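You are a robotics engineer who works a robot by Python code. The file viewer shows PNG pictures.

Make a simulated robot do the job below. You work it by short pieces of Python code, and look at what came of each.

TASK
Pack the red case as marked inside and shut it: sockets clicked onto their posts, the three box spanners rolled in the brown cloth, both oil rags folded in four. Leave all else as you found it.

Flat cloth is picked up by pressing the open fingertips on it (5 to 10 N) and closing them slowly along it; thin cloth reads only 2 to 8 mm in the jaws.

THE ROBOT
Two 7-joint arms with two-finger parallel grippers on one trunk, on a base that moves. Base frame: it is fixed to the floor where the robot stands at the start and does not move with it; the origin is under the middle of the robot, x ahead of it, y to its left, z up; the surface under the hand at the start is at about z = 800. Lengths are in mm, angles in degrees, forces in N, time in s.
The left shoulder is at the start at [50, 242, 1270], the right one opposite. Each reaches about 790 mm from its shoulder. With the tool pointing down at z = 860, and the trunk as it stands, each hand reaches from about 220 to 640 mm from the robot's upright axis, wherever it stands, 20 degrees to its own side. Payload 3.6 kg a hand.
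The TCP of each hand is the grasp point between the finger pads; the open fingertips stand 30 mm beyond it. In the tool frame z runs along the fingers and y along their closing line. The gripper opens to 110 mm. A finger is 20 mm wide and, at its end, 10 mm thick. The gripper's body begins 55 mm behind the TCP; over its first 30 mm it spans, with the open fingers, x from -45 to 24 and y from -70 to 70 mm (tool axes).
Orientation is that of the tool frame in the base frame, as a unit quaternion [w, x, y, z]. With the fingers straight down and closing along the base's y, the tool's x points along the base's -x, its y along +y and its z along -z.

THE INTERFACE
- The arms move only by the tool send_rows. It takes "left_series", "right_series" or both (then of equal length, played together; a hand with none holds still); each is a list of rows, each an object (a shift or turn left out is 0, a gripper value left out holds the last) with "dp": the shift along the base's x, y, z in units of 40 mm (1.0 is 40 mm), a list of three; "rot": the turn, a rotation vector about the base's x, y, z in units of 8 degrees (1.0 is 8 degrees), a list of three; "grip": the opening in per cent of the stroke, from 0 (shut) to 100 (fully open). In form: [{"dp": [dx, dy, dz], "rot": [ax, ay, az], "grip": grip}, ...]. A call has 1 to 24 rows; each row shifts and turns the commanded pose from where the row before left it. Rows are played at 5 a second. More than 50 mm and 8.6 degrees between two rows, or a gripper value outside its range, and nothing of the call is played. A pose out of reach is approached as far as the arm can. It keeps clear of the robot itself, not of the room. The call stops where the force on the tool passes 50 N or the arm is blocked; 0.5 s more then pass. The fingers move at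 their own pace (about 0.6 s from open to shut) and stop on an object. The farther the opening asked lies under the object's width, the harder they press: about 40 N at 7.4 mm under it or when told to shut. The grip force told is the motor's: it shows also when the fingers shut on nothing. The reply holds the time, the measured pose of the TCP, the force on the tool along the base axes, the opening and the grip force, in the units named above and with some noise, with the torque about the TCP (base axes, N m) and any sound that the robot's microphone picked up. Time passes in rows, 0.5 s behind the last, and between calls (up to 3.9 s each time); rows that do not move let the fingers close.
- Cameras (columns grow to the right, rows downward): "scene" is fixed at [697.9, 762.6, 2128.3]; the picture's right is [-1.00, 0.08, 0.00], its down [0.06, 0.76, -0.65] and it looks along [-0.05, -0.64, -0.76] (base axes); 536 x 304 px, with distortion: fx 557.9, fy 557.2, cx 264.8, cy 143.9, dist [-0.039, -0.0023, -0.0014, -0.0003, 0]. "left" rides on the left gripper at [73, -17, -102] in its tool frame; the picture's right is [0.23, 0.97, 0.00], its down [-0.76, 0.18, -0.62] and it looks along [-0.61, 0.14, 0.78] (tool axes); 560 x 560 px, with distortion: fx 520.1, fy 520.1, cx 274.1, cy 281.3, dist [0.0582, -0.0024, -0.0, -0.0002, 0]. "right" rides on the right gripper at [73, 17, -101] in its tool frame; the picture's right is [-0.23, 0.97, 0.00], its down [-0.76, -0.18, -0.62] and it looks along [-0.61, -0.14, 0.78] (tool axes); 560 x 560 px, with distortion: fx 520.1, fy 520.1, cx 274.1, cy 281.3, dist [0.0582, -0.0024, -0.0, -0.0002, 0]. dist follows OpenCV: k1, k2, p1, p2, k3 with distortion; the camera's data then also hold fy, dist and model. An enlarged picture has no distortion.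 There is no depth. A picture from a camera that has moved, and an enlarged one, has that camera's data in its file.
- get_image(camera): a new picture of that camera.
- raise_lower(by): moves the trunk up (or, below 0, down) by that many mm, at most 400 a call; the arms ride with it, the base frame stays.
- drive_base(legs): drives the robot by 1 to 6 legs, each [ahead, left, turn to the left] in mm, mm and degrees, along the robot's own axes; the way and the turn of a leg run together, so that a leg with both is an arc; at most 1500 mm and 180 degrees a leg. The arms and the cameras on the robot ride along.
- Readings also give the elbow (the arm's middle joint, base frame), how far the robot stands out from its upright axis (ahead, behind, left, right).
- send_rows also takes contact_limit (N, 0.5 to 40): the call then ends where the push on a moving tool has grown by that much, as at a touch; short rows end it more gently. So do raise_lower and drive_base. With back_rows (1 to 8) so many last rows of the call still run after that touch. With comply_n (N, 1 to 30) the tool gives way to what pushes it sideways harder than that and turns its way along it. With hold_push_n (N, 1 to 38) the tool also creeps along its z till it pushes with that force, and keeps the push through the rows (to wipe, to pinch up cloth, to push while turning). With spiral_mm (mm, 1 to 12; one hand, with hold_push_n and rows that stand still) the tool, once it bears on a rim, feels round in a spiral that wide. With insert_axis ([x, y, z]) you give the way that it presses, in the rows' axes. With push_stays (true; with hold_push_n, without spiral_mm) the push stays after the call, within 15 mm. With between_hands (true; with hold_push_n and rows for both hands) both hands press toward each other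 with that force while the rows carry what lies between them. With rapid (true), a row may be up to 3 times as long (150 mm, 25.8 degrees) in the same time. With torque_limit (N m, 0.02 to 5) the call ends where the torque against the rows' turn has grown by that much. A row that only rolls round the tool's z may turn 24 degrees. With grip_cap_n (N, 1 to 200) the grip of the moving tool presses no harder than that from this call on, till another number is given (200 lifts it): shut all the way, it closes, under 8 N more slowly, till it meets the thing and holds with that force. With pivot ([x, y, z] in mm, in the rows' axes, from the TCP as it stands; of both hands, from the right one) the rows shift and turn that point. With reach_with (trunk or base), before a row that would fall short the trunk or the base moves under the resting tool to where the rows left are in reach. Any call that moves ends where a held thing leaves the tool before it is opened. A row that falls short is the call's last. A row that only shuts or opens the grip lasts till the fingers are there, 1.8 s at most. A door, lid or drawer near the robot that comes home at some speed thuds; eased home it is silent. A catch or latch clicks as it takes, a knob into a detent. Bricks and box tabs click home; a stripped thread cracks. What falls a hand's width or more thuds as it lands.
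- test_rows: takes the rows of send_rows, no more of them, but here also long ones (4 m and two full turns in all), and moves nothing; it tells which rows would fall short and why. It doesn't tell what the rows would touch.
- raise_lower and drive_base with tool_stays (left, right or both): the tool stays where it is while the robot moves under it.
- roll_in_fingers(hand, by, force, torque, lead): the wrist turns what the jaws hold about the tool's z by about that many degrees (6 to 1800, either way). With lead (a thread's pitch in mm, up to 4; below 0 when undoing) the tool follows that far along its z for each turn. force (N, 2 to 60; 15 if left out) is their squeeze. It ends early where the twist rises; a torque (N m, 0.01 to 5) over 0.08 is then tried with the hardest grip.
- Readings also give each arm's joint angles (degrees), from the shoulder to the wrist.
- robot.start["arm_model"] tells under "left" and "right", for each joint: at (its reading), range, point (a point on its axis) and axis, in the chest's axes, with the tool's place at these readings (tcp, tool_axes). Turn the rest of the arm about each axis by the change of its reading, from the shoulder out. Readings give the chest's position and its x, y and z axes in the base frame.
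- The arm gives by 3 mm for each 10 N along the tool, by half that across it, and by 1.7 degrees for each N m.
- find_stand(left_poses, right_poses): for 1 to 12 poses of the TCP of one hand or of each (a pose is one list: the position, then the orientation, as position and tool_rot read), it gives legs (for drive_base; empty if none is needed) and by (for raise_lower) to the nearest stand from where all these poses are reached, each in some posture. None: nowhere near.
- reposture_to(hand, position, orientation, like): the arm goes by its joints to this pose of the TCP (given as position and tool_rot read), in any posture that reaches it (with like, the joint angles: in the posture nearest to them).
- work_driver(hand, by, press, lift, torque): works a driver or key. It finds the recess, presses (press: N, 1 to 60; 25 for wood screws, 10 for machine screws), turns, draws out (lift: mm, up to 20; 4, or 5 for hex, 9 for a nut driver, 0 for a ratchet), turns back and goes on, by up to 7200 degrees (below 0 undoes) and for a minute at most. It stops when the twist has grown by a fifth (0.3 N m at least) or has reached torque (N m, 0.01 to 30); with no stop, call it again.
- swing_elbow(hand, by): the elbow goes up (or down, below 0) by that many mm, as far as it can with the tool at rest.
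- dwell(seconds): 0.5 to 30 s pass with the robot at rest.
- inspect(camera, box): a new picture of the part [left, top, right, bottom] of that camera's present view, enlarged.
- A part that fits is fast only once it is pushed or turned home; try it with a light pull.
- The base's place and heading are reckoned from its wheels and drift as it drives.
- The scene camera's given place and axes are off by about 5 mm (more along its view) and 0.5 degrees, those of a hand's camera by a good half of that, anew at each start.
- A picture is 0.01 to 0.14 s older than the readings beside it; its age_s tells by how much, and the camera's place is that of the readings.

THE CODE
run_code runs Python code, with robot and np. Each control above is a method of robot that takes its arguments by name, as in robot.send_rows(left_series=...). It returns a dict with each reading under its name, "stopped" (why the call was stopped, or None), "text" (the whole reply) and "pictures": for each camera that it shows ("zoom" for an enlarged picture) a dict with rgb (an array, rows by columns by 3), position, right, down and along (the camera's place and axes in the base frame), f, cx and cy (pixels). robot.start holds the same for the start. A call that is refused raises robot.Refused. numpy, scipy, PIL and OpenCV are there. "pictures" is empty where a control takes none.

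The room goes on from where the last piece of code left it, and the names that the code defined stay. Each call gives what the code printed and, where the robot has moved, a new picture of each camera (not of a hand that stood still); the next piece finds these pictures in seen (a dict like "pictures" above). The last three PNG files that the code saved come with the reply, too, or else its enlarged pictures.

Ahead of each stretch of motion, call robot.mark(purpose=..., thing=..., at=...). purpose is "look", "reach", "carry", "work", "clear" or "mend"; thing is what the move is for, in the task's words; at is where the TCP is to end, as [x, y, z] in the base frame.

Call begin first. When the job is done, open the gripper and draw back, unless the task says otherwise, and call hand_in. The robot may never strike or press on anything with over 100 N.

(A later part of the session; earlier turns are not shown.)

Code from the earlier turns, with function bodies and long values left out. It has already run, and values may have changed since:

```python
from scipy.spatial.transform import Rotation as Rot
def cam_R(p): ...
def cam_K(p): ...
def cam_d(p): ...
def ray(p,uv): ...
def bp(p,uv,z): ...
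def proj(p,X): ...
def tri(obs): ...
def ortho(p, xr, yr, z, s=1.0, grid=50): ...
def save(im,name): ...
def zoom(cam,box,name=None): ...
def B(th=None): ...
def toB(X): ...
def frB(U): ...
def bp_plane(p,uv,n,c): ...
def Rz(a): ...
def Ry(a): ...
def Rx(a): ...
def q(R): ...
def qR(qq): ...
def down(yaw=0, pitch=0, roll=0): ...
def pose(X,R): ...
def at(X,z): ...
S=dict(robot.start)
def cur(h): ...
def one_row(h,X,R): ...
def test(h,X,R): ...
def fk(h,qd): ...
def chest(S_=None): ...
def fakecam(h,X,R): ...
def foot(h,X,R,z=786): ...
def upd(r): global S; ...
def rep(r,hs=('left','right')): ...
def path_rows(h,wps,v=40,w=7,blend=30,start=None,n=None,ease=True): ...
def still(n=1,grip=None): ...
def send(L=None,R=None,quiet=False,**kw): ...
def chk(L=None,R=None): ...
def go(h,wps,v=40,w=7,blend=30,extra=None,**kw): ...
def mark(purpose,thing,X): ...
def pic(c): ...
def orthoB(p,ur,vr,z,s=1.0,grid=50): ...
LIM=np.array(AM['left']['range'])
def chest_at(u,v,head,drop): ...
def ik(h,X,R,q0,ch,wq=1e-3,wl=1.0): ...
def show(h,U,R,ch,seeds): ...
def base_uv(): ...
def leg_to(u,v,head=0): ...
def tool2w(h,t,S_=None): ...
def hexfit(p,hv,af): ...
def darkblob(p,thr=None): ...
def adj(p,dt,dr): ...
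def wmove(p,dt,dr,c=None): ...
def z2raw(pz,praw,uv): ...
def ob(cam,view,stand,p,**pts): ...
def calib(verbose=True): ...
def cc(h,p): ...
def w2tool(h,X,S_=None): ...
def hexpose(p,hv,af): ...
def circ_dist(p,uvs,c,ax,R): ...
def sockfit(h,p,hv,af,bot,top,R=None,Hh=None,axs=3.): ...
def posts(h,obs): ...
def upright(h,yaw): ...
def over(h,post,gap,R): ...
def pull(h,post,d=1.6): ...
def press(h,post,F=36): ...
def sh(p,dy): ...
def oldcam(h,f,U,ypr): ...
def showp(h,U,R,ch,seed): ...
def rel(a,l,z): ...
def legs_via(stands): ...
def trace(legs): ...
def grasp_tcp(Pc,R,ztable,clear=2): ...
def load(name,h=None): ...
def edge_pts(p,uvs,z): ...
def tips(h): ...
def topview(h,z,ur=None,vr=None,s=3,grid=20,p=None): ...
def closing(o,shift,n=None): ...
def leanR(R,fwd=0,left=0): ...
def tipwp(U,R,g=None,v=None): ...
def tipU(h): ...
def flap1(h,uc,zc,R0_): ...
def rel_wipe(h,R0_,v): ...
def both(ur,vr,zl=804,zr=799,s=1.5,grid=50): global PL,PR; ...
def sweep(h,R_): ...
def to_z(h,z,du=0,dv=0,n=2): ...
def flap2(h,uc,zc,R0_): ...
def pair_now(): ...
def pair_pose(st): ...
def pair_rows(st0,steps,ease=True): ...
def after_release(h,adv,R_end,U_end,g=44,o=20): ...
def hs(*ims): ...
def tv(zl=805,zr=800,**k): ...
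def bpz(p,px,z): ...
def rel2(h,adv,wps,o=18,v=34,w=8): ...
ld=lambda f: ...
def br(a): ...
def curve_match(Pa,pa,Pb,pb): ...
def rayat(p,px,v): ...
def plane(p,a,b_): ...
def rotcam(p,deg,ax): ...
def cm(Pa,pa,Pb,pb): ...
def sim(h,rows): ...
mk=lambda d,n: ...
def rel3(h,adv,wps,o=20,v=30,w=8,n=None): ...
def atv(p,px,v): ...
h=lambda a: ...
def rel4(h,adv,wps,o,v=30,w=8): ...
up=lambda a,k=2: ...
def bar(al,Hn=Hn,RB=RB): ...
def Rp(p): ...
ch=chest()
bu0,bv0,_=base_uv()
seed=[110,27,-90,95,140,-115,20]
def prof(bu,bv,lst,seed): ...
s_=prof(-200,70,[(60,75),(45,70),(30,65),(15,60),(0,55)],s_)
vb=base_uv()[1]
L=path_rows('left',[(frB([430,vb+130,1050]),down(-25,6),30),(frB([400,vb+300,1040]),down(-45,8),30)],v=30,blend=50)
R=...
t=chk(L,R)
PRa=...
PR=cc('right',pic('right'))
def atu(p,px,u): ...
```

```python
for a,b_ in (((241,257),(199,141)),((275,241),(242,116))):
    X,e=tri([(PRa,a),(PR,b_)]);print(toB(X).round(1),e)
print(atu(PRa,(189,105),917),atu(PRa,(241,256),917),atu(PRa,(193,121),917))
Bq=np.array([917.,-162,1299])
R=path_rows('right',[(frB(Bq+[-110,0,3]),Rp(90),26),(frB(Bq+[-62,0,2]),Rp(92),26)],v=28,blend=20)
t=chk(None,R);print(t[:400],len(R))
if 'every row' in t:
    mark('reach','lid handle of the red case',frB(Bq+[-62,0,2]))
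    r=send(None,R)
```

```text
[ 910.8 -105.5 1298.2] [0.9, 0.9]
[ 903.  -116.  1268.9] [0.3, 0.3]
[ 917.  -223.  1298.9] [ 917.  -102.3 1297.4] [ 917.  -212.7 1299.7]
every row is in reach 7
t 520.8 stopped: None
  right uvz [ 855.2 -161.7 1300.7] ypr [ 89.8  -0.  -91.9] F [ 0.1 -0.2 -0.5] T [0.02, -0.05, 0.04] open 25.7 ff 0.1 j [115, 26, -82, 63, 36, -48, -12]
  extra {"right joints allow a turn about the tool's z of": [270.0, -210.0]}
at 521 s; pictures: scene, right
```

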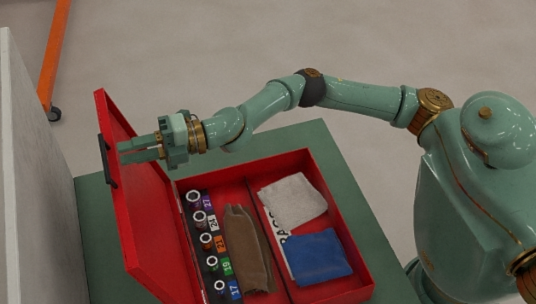

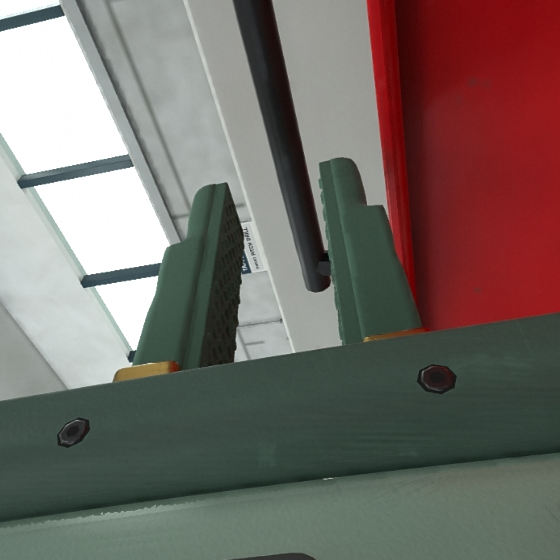

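```python
PRb=PR;PR=cc('right',pic('right'));p_,R_=cur('right')
X,e=tri([(PR,(317,285)),(PRb,(199,139))]);print(toB(X).round(1),e,((X-p_)@R_).round(1))
for u_ in (908,912,916):
    print(u_,atu(PR,(317,285),u_),atu(PR,(252,2),u_),atu(PR,(287,150),u_),'width',np.linalg.norm(atu(PR,(233,2),u_)-atu(PR,(271,-7),u_)).round(1))
print('rim',atu(PR,(368,2),896),atu(PR,(385,200),896),atu(PR,(397,2),896))
z=zoom('right',(200,0,440,320));save(up(br(z['rgb'])),'a.png')
```

```text
[ 909.8 -107.1 1298.7] [0.1, 0.1] [-54.8   3.7  54.3]
908 [ 908.  -108.5 1298.6] [ 908.  -211.1 1299. ] [ 908.  -167.1 1298.4] width 10.7
912 [ 912.  -105.2 1299. ] [ 912.  -210.4 1299.4] [ 912.  -165.3 1298.9] width 10.9
916 [ 916.  -102.  1299.5] [ 916.  -209.7 1299.9] [ 916.  -163.5 1299.3] width 11.2
rim [ 896.  -206.9 1269. ] [ 896.  -149.1 1269.7] [ 896.  -205.2 1262. ]
at 521 s; pictures: a.png
```

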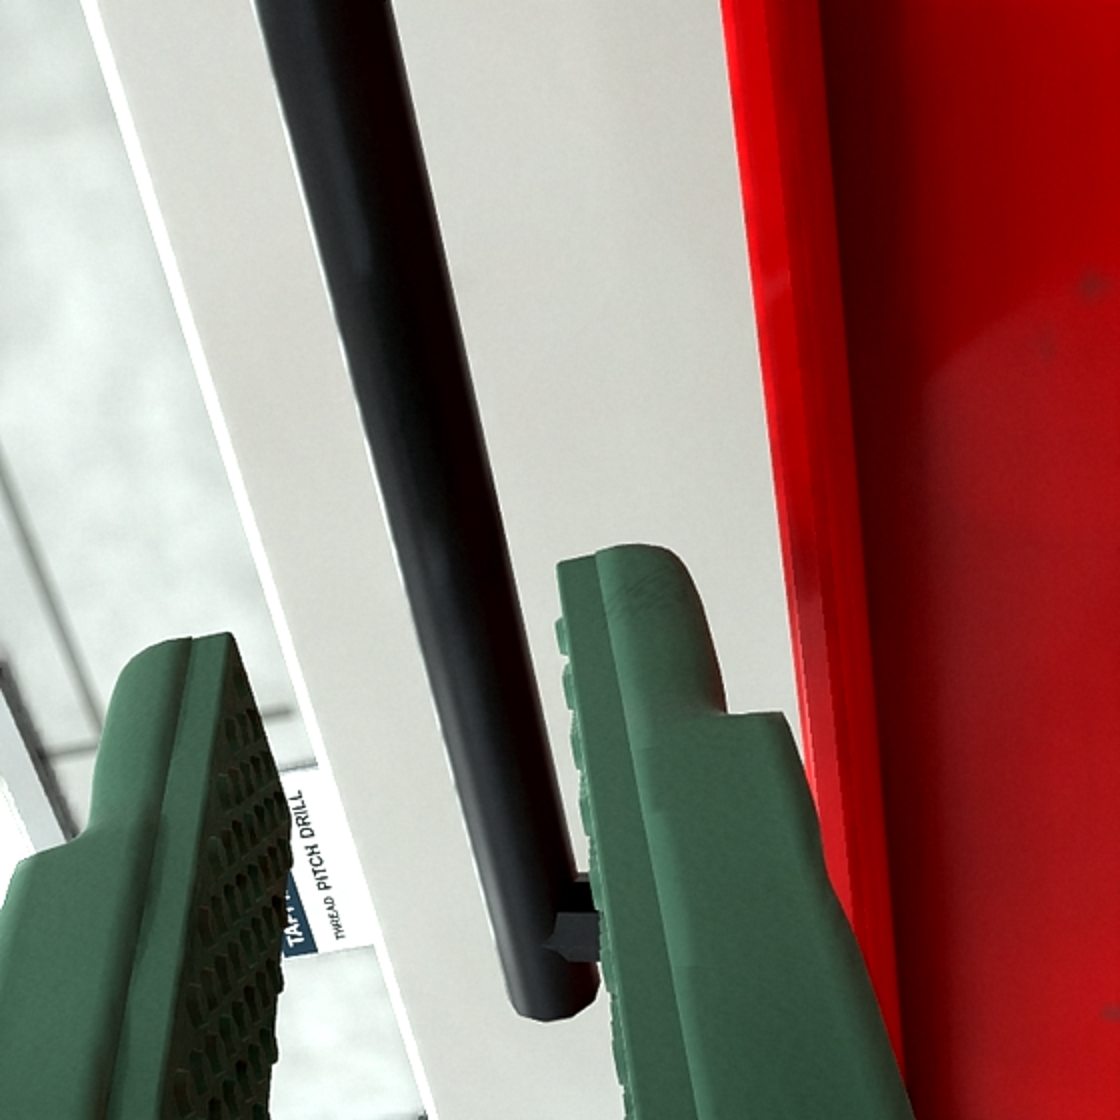

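```python
Bq=np.array([910.,-164,1298.7]);Rg=Rp(92);az=toB(Rg[:,2])
Tg=Bq-12*az
R=path_rows('right',[(frB(Tg+[0,0,2.5]),Rg,23)],v=14)
R2=closing(23,[0,0,-2.5],3)+still(3,0)
t=chk(None,R+R2);print(t[:400],len(R))
if 'every row' in t:
    mark('reach','lid handle of the red case',frB(Tg))
    r=send(None,R,contact_limit=6,quiet=True);print(r['stopped'])
    if not r['stopped']:
        r=send(None,R2,grip_cap_n=22)
```

```text
every row is in reach 5
None
t 525.3 stopped: None
  right uvz [ 898.5 -164.5 1298.3] ypr [ 90.1  -0.1 -91.9] F [ 3.5 -1.8  0.5] T [-0.04, -0.07, 0.05] open 10.9 ff 20.4 j [115, 16, -84, 41, 38, -34, -23]
  extra {'left_mean force': [0.13, 0.16, 0.07], 'right_mean force': [1.46, -1.07, -0.19], "right joints allow a turn about the tool's z of": [360.0, -190.0]}
at 525 s; pictures: scene, right
```

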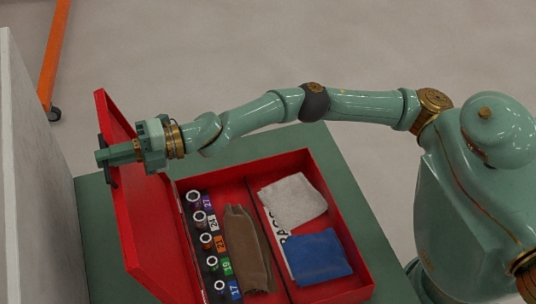

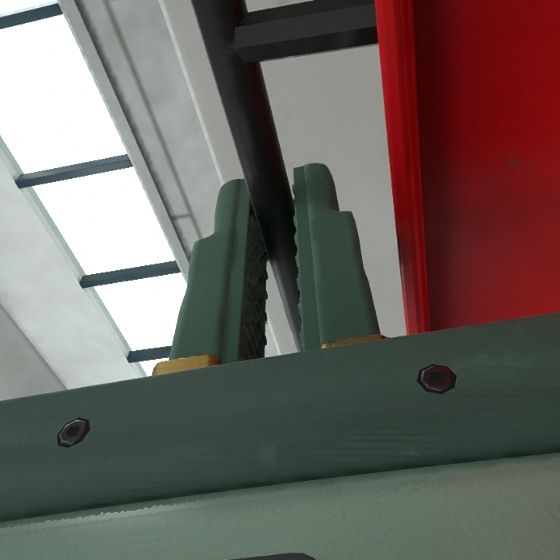

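```python
RB=435.;Bq=toB(tool2w('right',[0,0,12]));Hn=Bq-RB*np.array([np.cos(np.radians(73.2)),0,np.sin(np.radians(73.2))]);print(Bq,Hn)
def arc_rows(als,ps,Hn,RB,dz=12):
    p,R=cur('right');rows=[]
    for al,pp in zip(als,ps):
        Rn=Rp(pp);X=frB(bar(al,Hn,RB))-dz*Rn[:,2]
        rows.append({'dp':[float(a) for a in (X-p)/40],'rot':[float(a) for a in Rot.from_matrix(Rn@R.T).as_rotvec(degrees=True)/8]});p,R=X,Rn
    return rows
def lidstate(Hn,dz=12):
    Bn=toB(tool2w('right',[0,0,dz]));d=Bn-Hn;a=np.arctan2(d[2],d[0]);er=np.array([np.cos(a),0,np.sin(a)]);et=np.array([-np.sin(a),0,np.cos(a)])
    F=toB(np.array(S.get('right_mean force',S['right_force'])))
    print('bar',Bn.round(1),'alpha %.1f r %.1f'%(178.5-np.degrees(a),np.hypot(d[0],d[2])),'F radial %.1f tang(closing+) %.1f v %.1f'%(F@er,F@et,F[1]))
    return 178.5-np.degrees(a)
als=[104.5,102.5,99.5,96,92.5,89.5,88];ps=np.interp(als,[88,105.3],[99,92])
R=arc_rows(als,ps,Hn,RB)
t=chk(None,R);print(t[:400])
if 'every row' in t:
    mark('work','lid of the red case',frB(bar(88,Hn,RB)))
    r=send(None,R+still(3));lidstate(Hn)
```

```text
[ 910.4 -164.5 1298.7] [ 784.7 -164.5  882.3]
every row is in reach
t 527.3 stopped: None
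  right uvz [ 767.2 -162.  1316.3] ypr [ 90.1  -0.1 -99.3] F [1.5 3.1 1.9] T [-0.17, -0.1, -0.08] open 10.5 ff 19.8 j [113, 39, -78, 92, 29, -64, 1]
  extra {'left_mean force': [0.09, 0.17, 0.07], 'right_mean force': [0.51, 3.24, 1.75], "right joints allow a turn about the tool's z of": [260.0, -220.0]}
bar [ 779.  -162.  1318.2] alpha 87.8 r 436.0 F radial 1.7 tang(closing+) -1.3 v 3.0
at 527 s; pictures: scene, right
```

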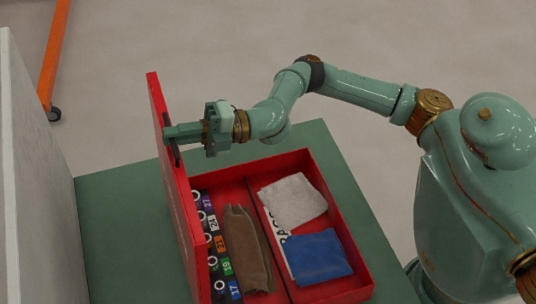

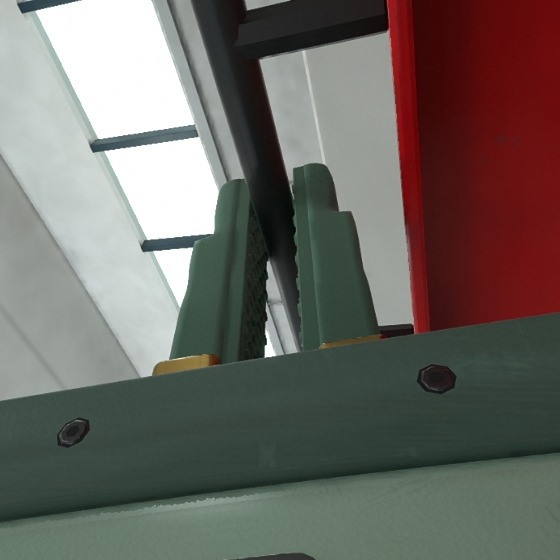

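```python
Hn[1]=-161.5;RB=436.
als=[86.5,83,79,75,71,67,63.5,62];ps=np.interp(als,[62,88],[77,99])
R=arc_rows(als,ps,Hn,RB)
t=chk(None,R);print(t[:400])
if 'every row' in t:
    mark('work','lid of the red case',frB(bar(62,Hn,RB)))
    r=send(None,R+still(3));lidstate(Hn)
```

```text
every row is in reach
t 529.6 stopped: None
  right uvz [ 575.  -160.3 1277.2] ypr [ 90.    0.2 -77.7] F [-4.3  6.3  6.4] T [0.21, -0.19, 0.11] open 10.5 ff 19.8 j [126, 53, -75, 130, 82, -106, 18]
  extra {'left_mean force': [0.09, 0.25, -0.03], 'right_mean force': [-5.47, 4.97, 6.77], "right joints allow a turn about the tool's z of": [150.0, -190.0]}
bar [ 586.7 -160.3 1274.6] alpha 61.7 r 439.5 F radial 7.9 tang(closing+) 0.7 v 6.1
at 530 s; pictures: scene, right
```

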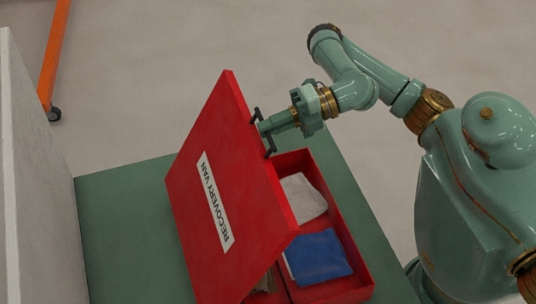

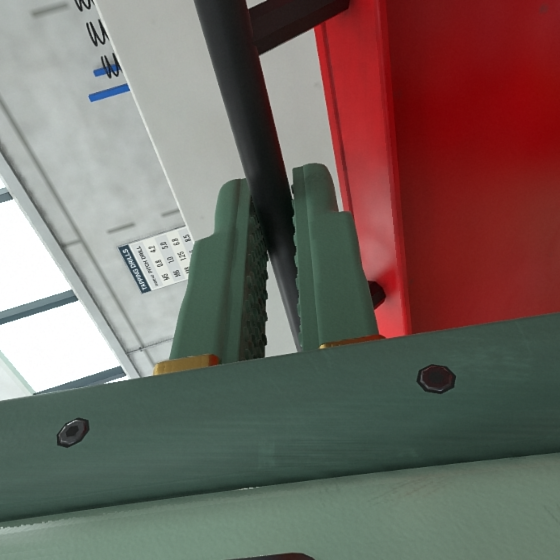

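```python
mark('work','lid of the red case',cur('right')[0])
d=frB([-0.5,1.0,1.0])
r=send(None,[{'dp':[float(a) for a in d/40],'grip':17/1.1}]+still(2),quiet=True);lidstate(Hn)
r=upd(robot.drive_base(legs=[leg_to(-195,50,0)],tool_stays='right',contact_limit=14));rep(r,['right']);print(base_uv());lidstate(Hn)
```

```text
bar [ 590.7 -163.3 1271.5] alpha 62.0 r 434.9 F radial -1.9 tang(closing+) 0.9 v -0.4
t 535.8 stopped: None
  right uvz [ 584.6 -168.1 1274.9] ypr [ 89.3   0.3 -76.6] F [-0.6  0.2 -1.7] T [0.0, -0.01, 0.01] open 17.6 ff 1.2 j [115, 28, -76, 67, 58, -64, -24]
[-185.6   47.9   -0.9]
bar [ 596.3 -168.2 1272.1] alpha 62.7 r 433.0 F radial -1.9 tang(closing+) 0.8 v -0.4
at 536 s; pictures: scene, right, left
```

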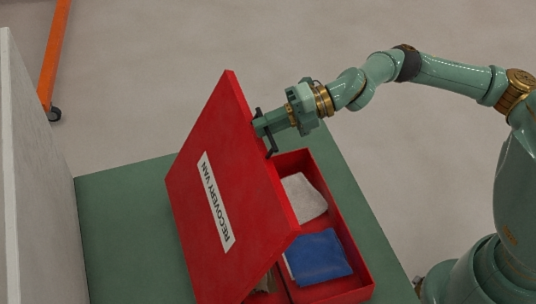

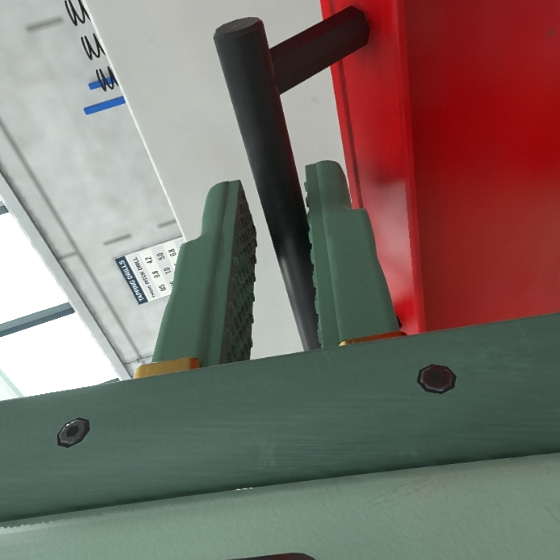

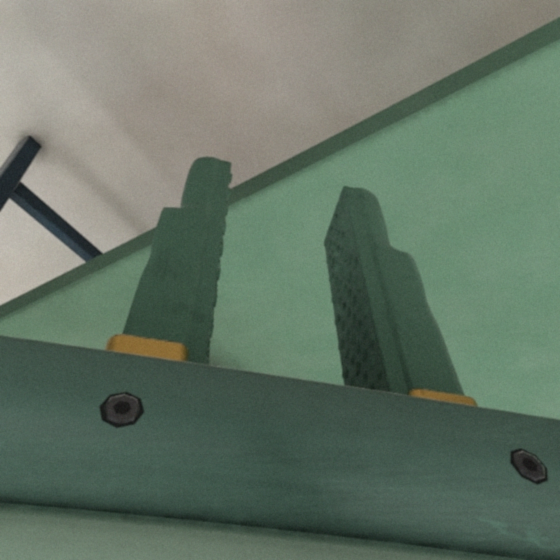

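```python
def bar_in_tool(pxs,y):
    P=cc('right',pic('right'));p_,R_=cur('right');out=[]
    for px in pxs:
        d=ray(P,px)[0]@R_;o=(np.array(P['position'])-p_)@R_;out.append(o+d*(y-o[1])/d[1])
    return np.array(out).round(1)
def bar_by_width(a,b_,dia=10.7):
    P=cc('right',pic('right'));p_,R_=cur('right')
    d1=ray(P,a)[0]@R_;d2=ray(P,b_)[0]@R_;o=(np.array(P['position'])-p_)@R_
    n1=d1[1:]/np.linalg.norm(d1[1:]);n2=d2[1:]/np.linalg.norm(d2[1:]);half=np.arccos(n1@n2)/2;m=(n1+n2)/np.linalg.norm(n1+n2)
    return (o[1:]+m*dia/2/np.sin(half)).round(1)
print(bar_in_tool([(239,30),(262,130),(283,210)],3.5))
print('y,z by width',bar_by_width((238,140),(288,130)))
z=zoom('scene',(235,90,300,170));Z4=cc('scene',z);save(up(br(z['rgb'])),'a.png')
z=zoom('right',(180,0,440,360));save(br(z['rgb']),'b.png')
```

```text
[[53.3  3.5  6.5]
 [33.4  3.5  3.2]
 [11.2  3.5  5.3]]
y,z by width [ 4.2 -3.2]
at 536 s; pictures: a.png, b.png
```

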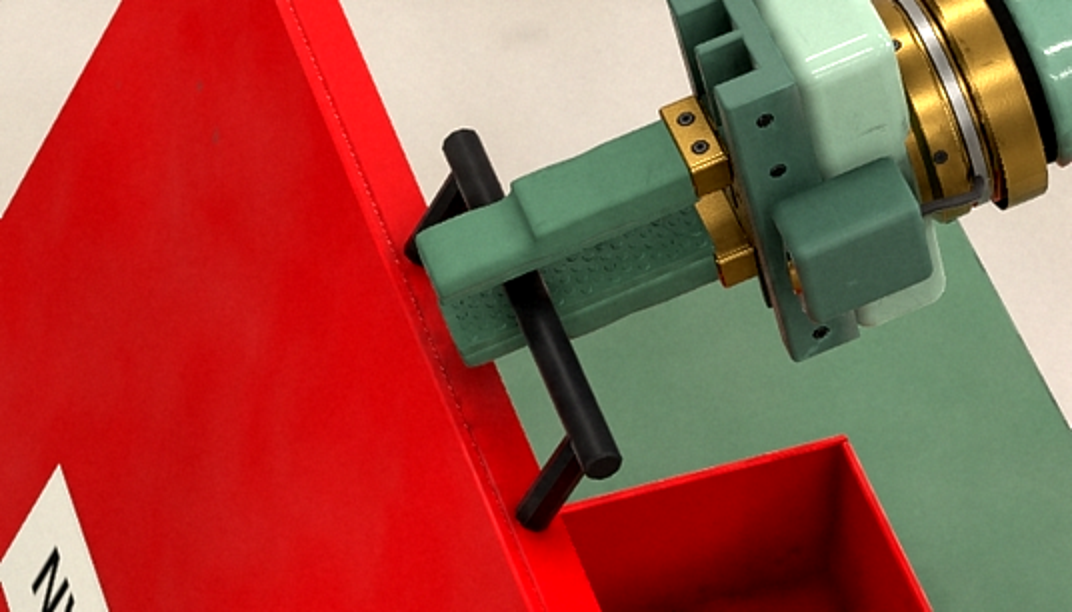

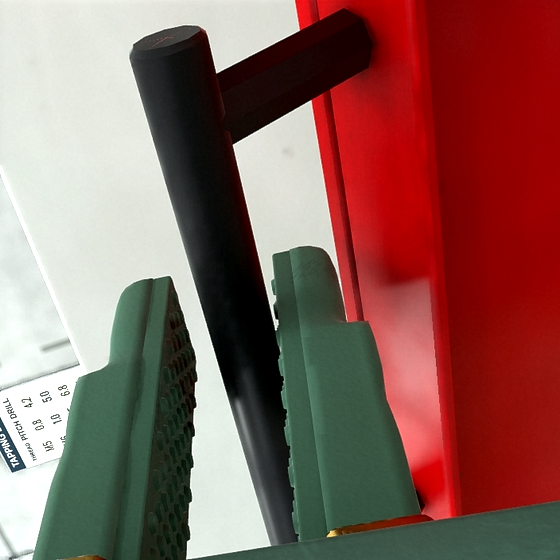

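```python
b1=atv(Z4,h((460,138)),-205.1);b2=atv(Z4,h((602,463)),-81.9);bs=(b1+b2)/2;print(b1.round(1),b2.round(1))
b0=np.array([936.1,-143.5,1310.7])
# hinge in the scene's frame: on the bisector, near the case's back top edge
for Rr_ in (435,440):
    m=(b0+bs)/2;d=b0-bs;L_=np.hypot(d[0],d[2]);n=np.array([d[2],0,-d[0]])/L_;Hs=m+n*np.sqrt(Rr_**2-L_**2/4);print(Rr_,Hs.round(1),'angle now',np.degrees(np.arctan2((bs-Hs)[2],(bs-Hs)[0])).round(2),'open',np.degrees(np.arctan2((b0-Hs)[2],(b0-Hs)[0])).round(2))
Bn=toB(tool2w('right',[0,3.5,2]));print(Bn)
```

```text
[ 612.3 -205.1 1278.4] [ 613.6  -81.9 1279.2]
435 [ 814.2 -143.5  893.1] angle now 117.55 open 73.72
440 [ 814.7 -143.5  887.8] angle now 117.29 open 73.98
[ 585.7 -168.1 1271. ]
at 536 s; pictures: none, as the robot has not moved
```

```python
Hn=np.array([786.8,-167,883.]);RB=437.
p_,R_=cur('right')
d=R_@np.array([0,0,-10.5]);d2=R_@np.array([0,3.3,0])
R=[{'dp':[float(a) for a in d/80]}]*2+[{'dp':[float(a) for a in d2/40],'grip':0.}]+still(3,0)
mark('work','lid of the red case',frB(bar(28,Hn,RB)))
r=send(None,R,grip_cap_n=12,quiet=True);print(r['stopped'],S['right_opening']);al=lidstate(Hn)
print('y,z',bar_in_tool([(255,100),(270,170)],0))
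als=[59.5,56,52,48,44,40,36,32,29,28];ps=np.interp(als,[0,61],[54,76.6])
R=arc_rows(als,ps,Hn,RB)
t=chk(None,R);print(t[:400])
if 'every row' in t and 9<S['right_opening']<12.5:
    r=send(None,R+still(3));lidstate(Hn)
```

```text
None 10.5
bar [ 586.  -168.  1269.7] alpha 61.1 r 435.7 F radial -2.4 tang(closing+) 0.0 v 0.3
y,z [[29.4  0.  34.6]
 [11.1  0.  28.7]]
every row is in reach
t 539.7 stopped: None
  right uvz [ 393.1 -165.3 1105.7] ypr [ 90.    0.6 -64.6] F [-1.7  2.7 -0.4] T [0.09, 0.0, 0.11] open 10.9 ff 11.8 j [103, 53, -80, 126, 63, -93, 13]
  extra {'left_mean force': [-0.04, 0.16, -0.07], 'right_mean force': [-2.51, 2.29, -0.36], "right joints allow a turn about the tool's z of": [240.0, -210.0]}
bar [ 404.  -165.2 1100.6] alpha 28.1 r 440.3 F radial 1.5 tang(closing+) 1.3 v 2.8
at 540 s; pictures: scene, right
```

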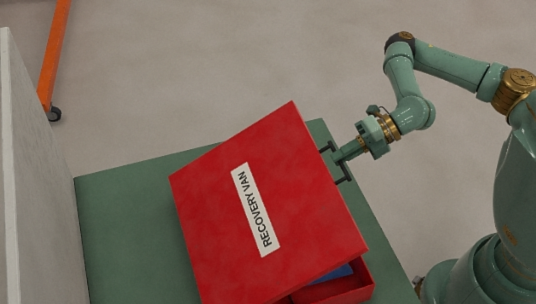

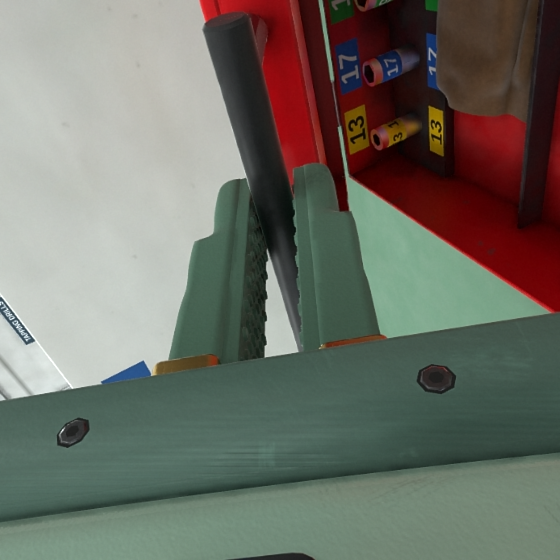

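```python
print(bar_in_tool([(229,22),(255,130)],0))
RB=439.5;Hn[1]=-164
als=[26.5,23,19,15,11,7.5,5,3.5];ps=np.interp(als,[0,28],[54,64.6])
R=arc_rows(als,ps,Hn,RB)
t=chk(None,R+mk([0,0,-35],1));print(t[:400])
if 'every row' in t:
    mark('work','lid of the red case',frB(bar(0,Hn,RB)))
    r=send(None,R,quiet=True);print(r['stopped']);lidstate(Hn)
    if not r['stopped']:
        r=send(None,mk([-1,0,-38],12),contact_limit=7);lidstate(Hn)
        print([l for l in r['text'].split('\n') if 'sound' in l.lower() or 'heard' in l.lower() or 'click' in l.lower() or 'thud' in l.lower()])
        z=zoom('scene',(280,120,420,304));save(up(br(z['rgb'])),'a.png')
```

```text
[[51.4  0.  25.6]
 [26.3  0.  22.4]]
every row is in reach
None
bar [ 348.5 -164.5  921.3] alpha 3.5 r 439.9 F radial 1.9 tang(closing+) 0.5 v 2.8
t 544.4 stopped: stopped in row 11 (right hand): the force on the tool changed by as much as was asked; the commanded pose now lies on the row's line, as far along as the tool got
  right uvz [ 337.3 -164.3  903. ] ypr [ 89.8   0.3 -55.6] F [-1.9  2.9 -0.4] T [0.21, 0.01, -0.09] open 10.9 ff 12.1 j [81, 55, -94, 130, 38, -89, 25]
  extra {"right joints allow a turn about the tool's z of": [230.0, -230.0], 'stopped in row 11 (right hand)': "the force on the tool changed by as much as was asked; the commanded pose now lies on the row's line, as far along as the tool got"}
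bar [ 347.2 -164.3  896.2] alpha 0.2 r 439.8 F radial 1.9 tang(closing+) 0.4 v 2.8
[]
at 544 s; pictures: scene, right, a.png
```

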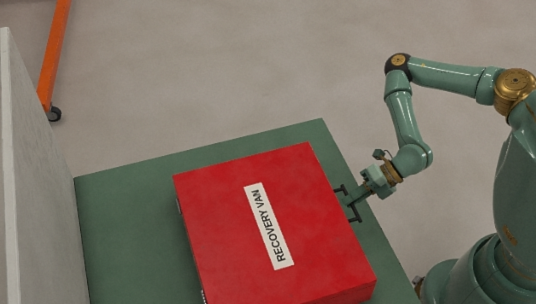

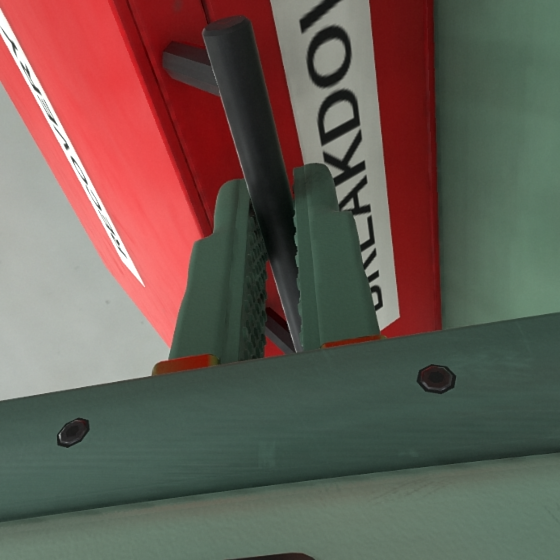

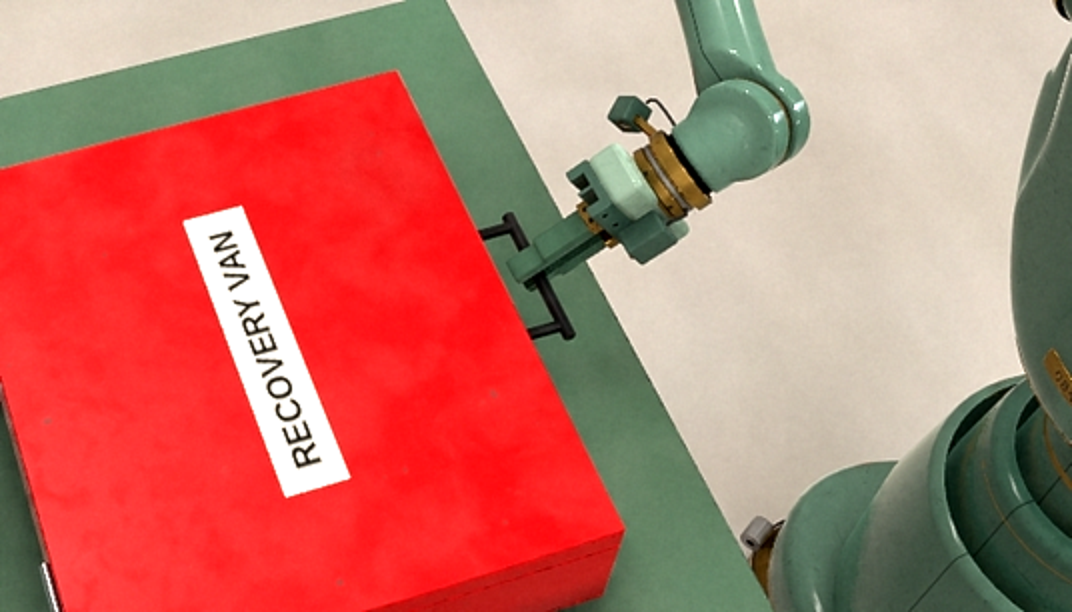

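```python
print(r['text'][:700])
z=zoom('scene',(335,262,390,304));save(up(br(z['rgb'])),'a.png')
z=zoom('right',(100,0,340,240));z2=zoom('right',(220,200,460,380));save(hs(br(z['rgb']),br(z2['rgb'])),'b.png')
```

```text
time: 544.4
left_position: [77.0, 378.0, 1040.6]
left_tool_rot: [0.064, 0.276, 0.959, -0.02]
left_force: [0.4, 0.2, 0.1]
left_wrist_torque: [-0.03, 0.05, -0.01]
left_opening: 30.4
left_finger_force: 0.0
left_joint angles: [126.1, 82.1, -92.3, 138.5, 146.1, -115.9, 52.1]
left_elbow: [-159.7, 573.0, 1160.1]
right_position: [366.0, -82.3, 903.0]
right_tool_rot: [-0.367, 0.692, -0.551, 0.288]
right_force: [-2.5, 2.4, -0.4]
right_wrist_torque: [0.21, 0.01, -0.09]
right_opening: 10.9
right_finger_force: 12.1
right_joint angles: [81.4, 55.0, -93.9, 130.4, 37.7, -88.7, 25.4]
right_elbow: [186.1, -402.9, 1059.8]
right joints allow a turn about the tool's z of: [230.0, -230.0]
trunk travel left (down,
at 544 s; pictures: a.png, b.png
```

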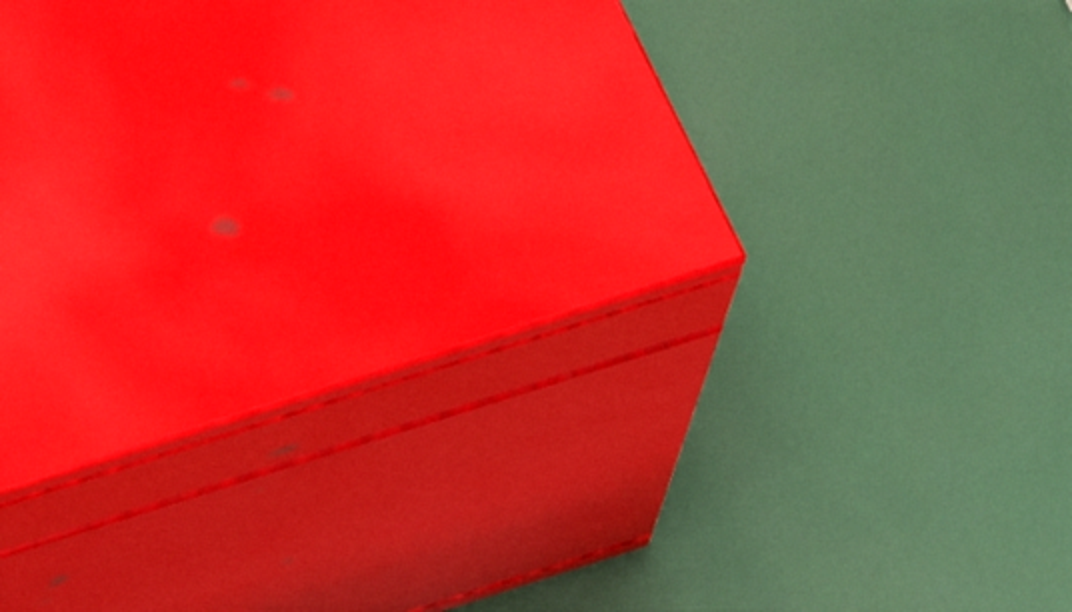

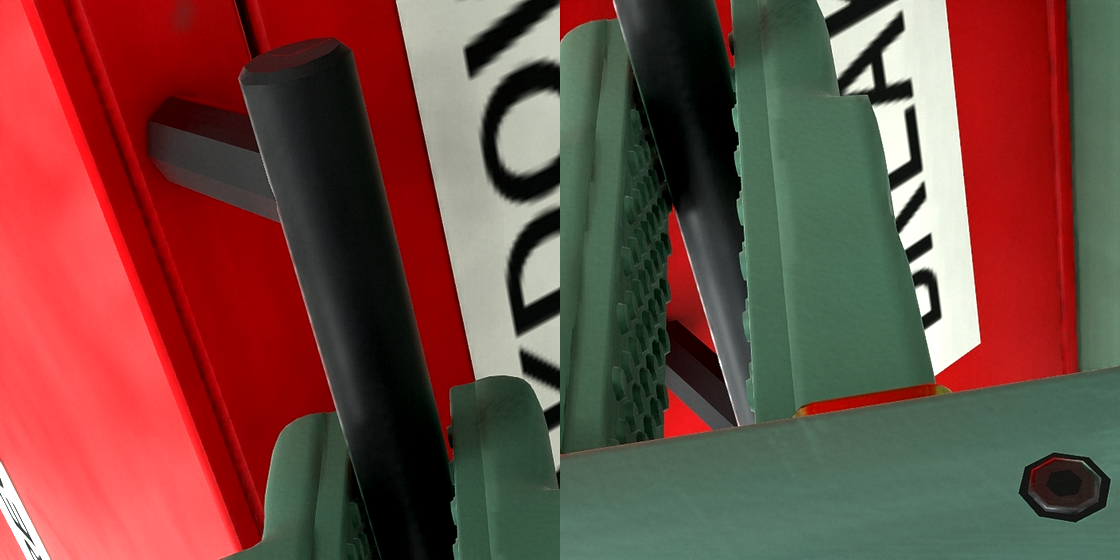

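```python
p_,R_=cur('right');az=toB(R_[:,2]);U=toB(p_)
R=still(2,22)+path_rows('right',[(frB(U-az*45),R_,22,16),(frB(U+[-60,-40,110]),Rp(40),70)],v=26,blend=18)
t=chk(None,R);print(t[:400],len(R))
if 'every row' in t:
    mark('clear','lid handle of the red case',frB(U+[-60,-40,110]))
    r=send(None,R,grip_cap_n=200)
    z=zoom('scene',(150,110,440,304));save(up(br(z['rgb'])),'a.png')
    z=zoom('scene',(335,262,390,304));save(br(z['rgb']),'b.png')
```

```text
every row is in reach 10
t 547.8 stopped: None
  right uvz [ 280.3 -206.  1011.6] ypr [ 90.5  -0.6 -39.7] F [ 0.2  0.5 -0.3] T [-0.05, 0.0, -0.04] open 69.4 ff 0.0 j [100, 67, -82, 140, 88, -100, 14]
  extra {"right joints allow a turn about the tool's z of": [150.0, -180.0]}
at 548 s; pictures: scene, right, a.png, b.png
```

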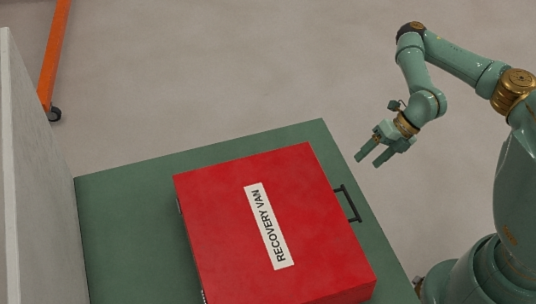

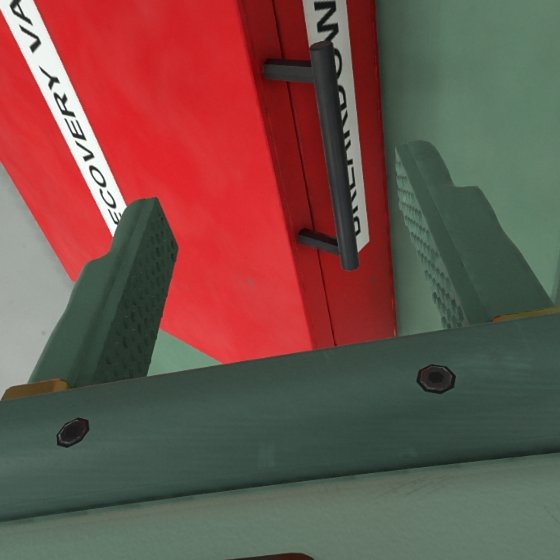

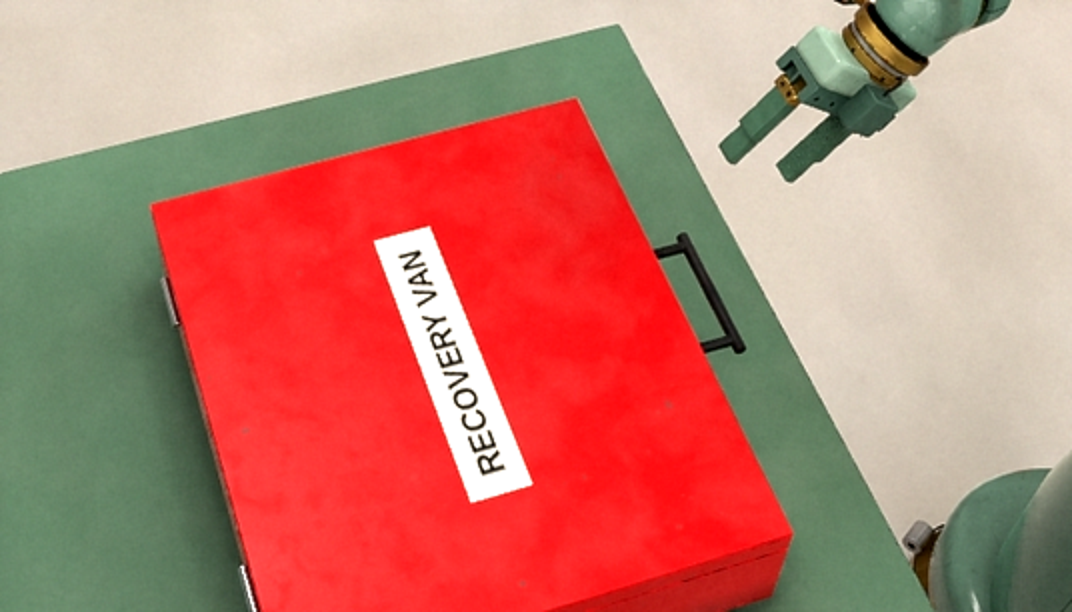

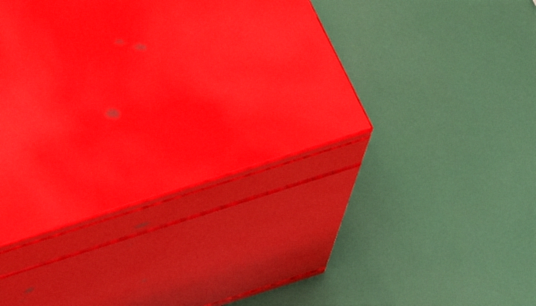

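Request:
hand_in()

```text
Handed in.
```

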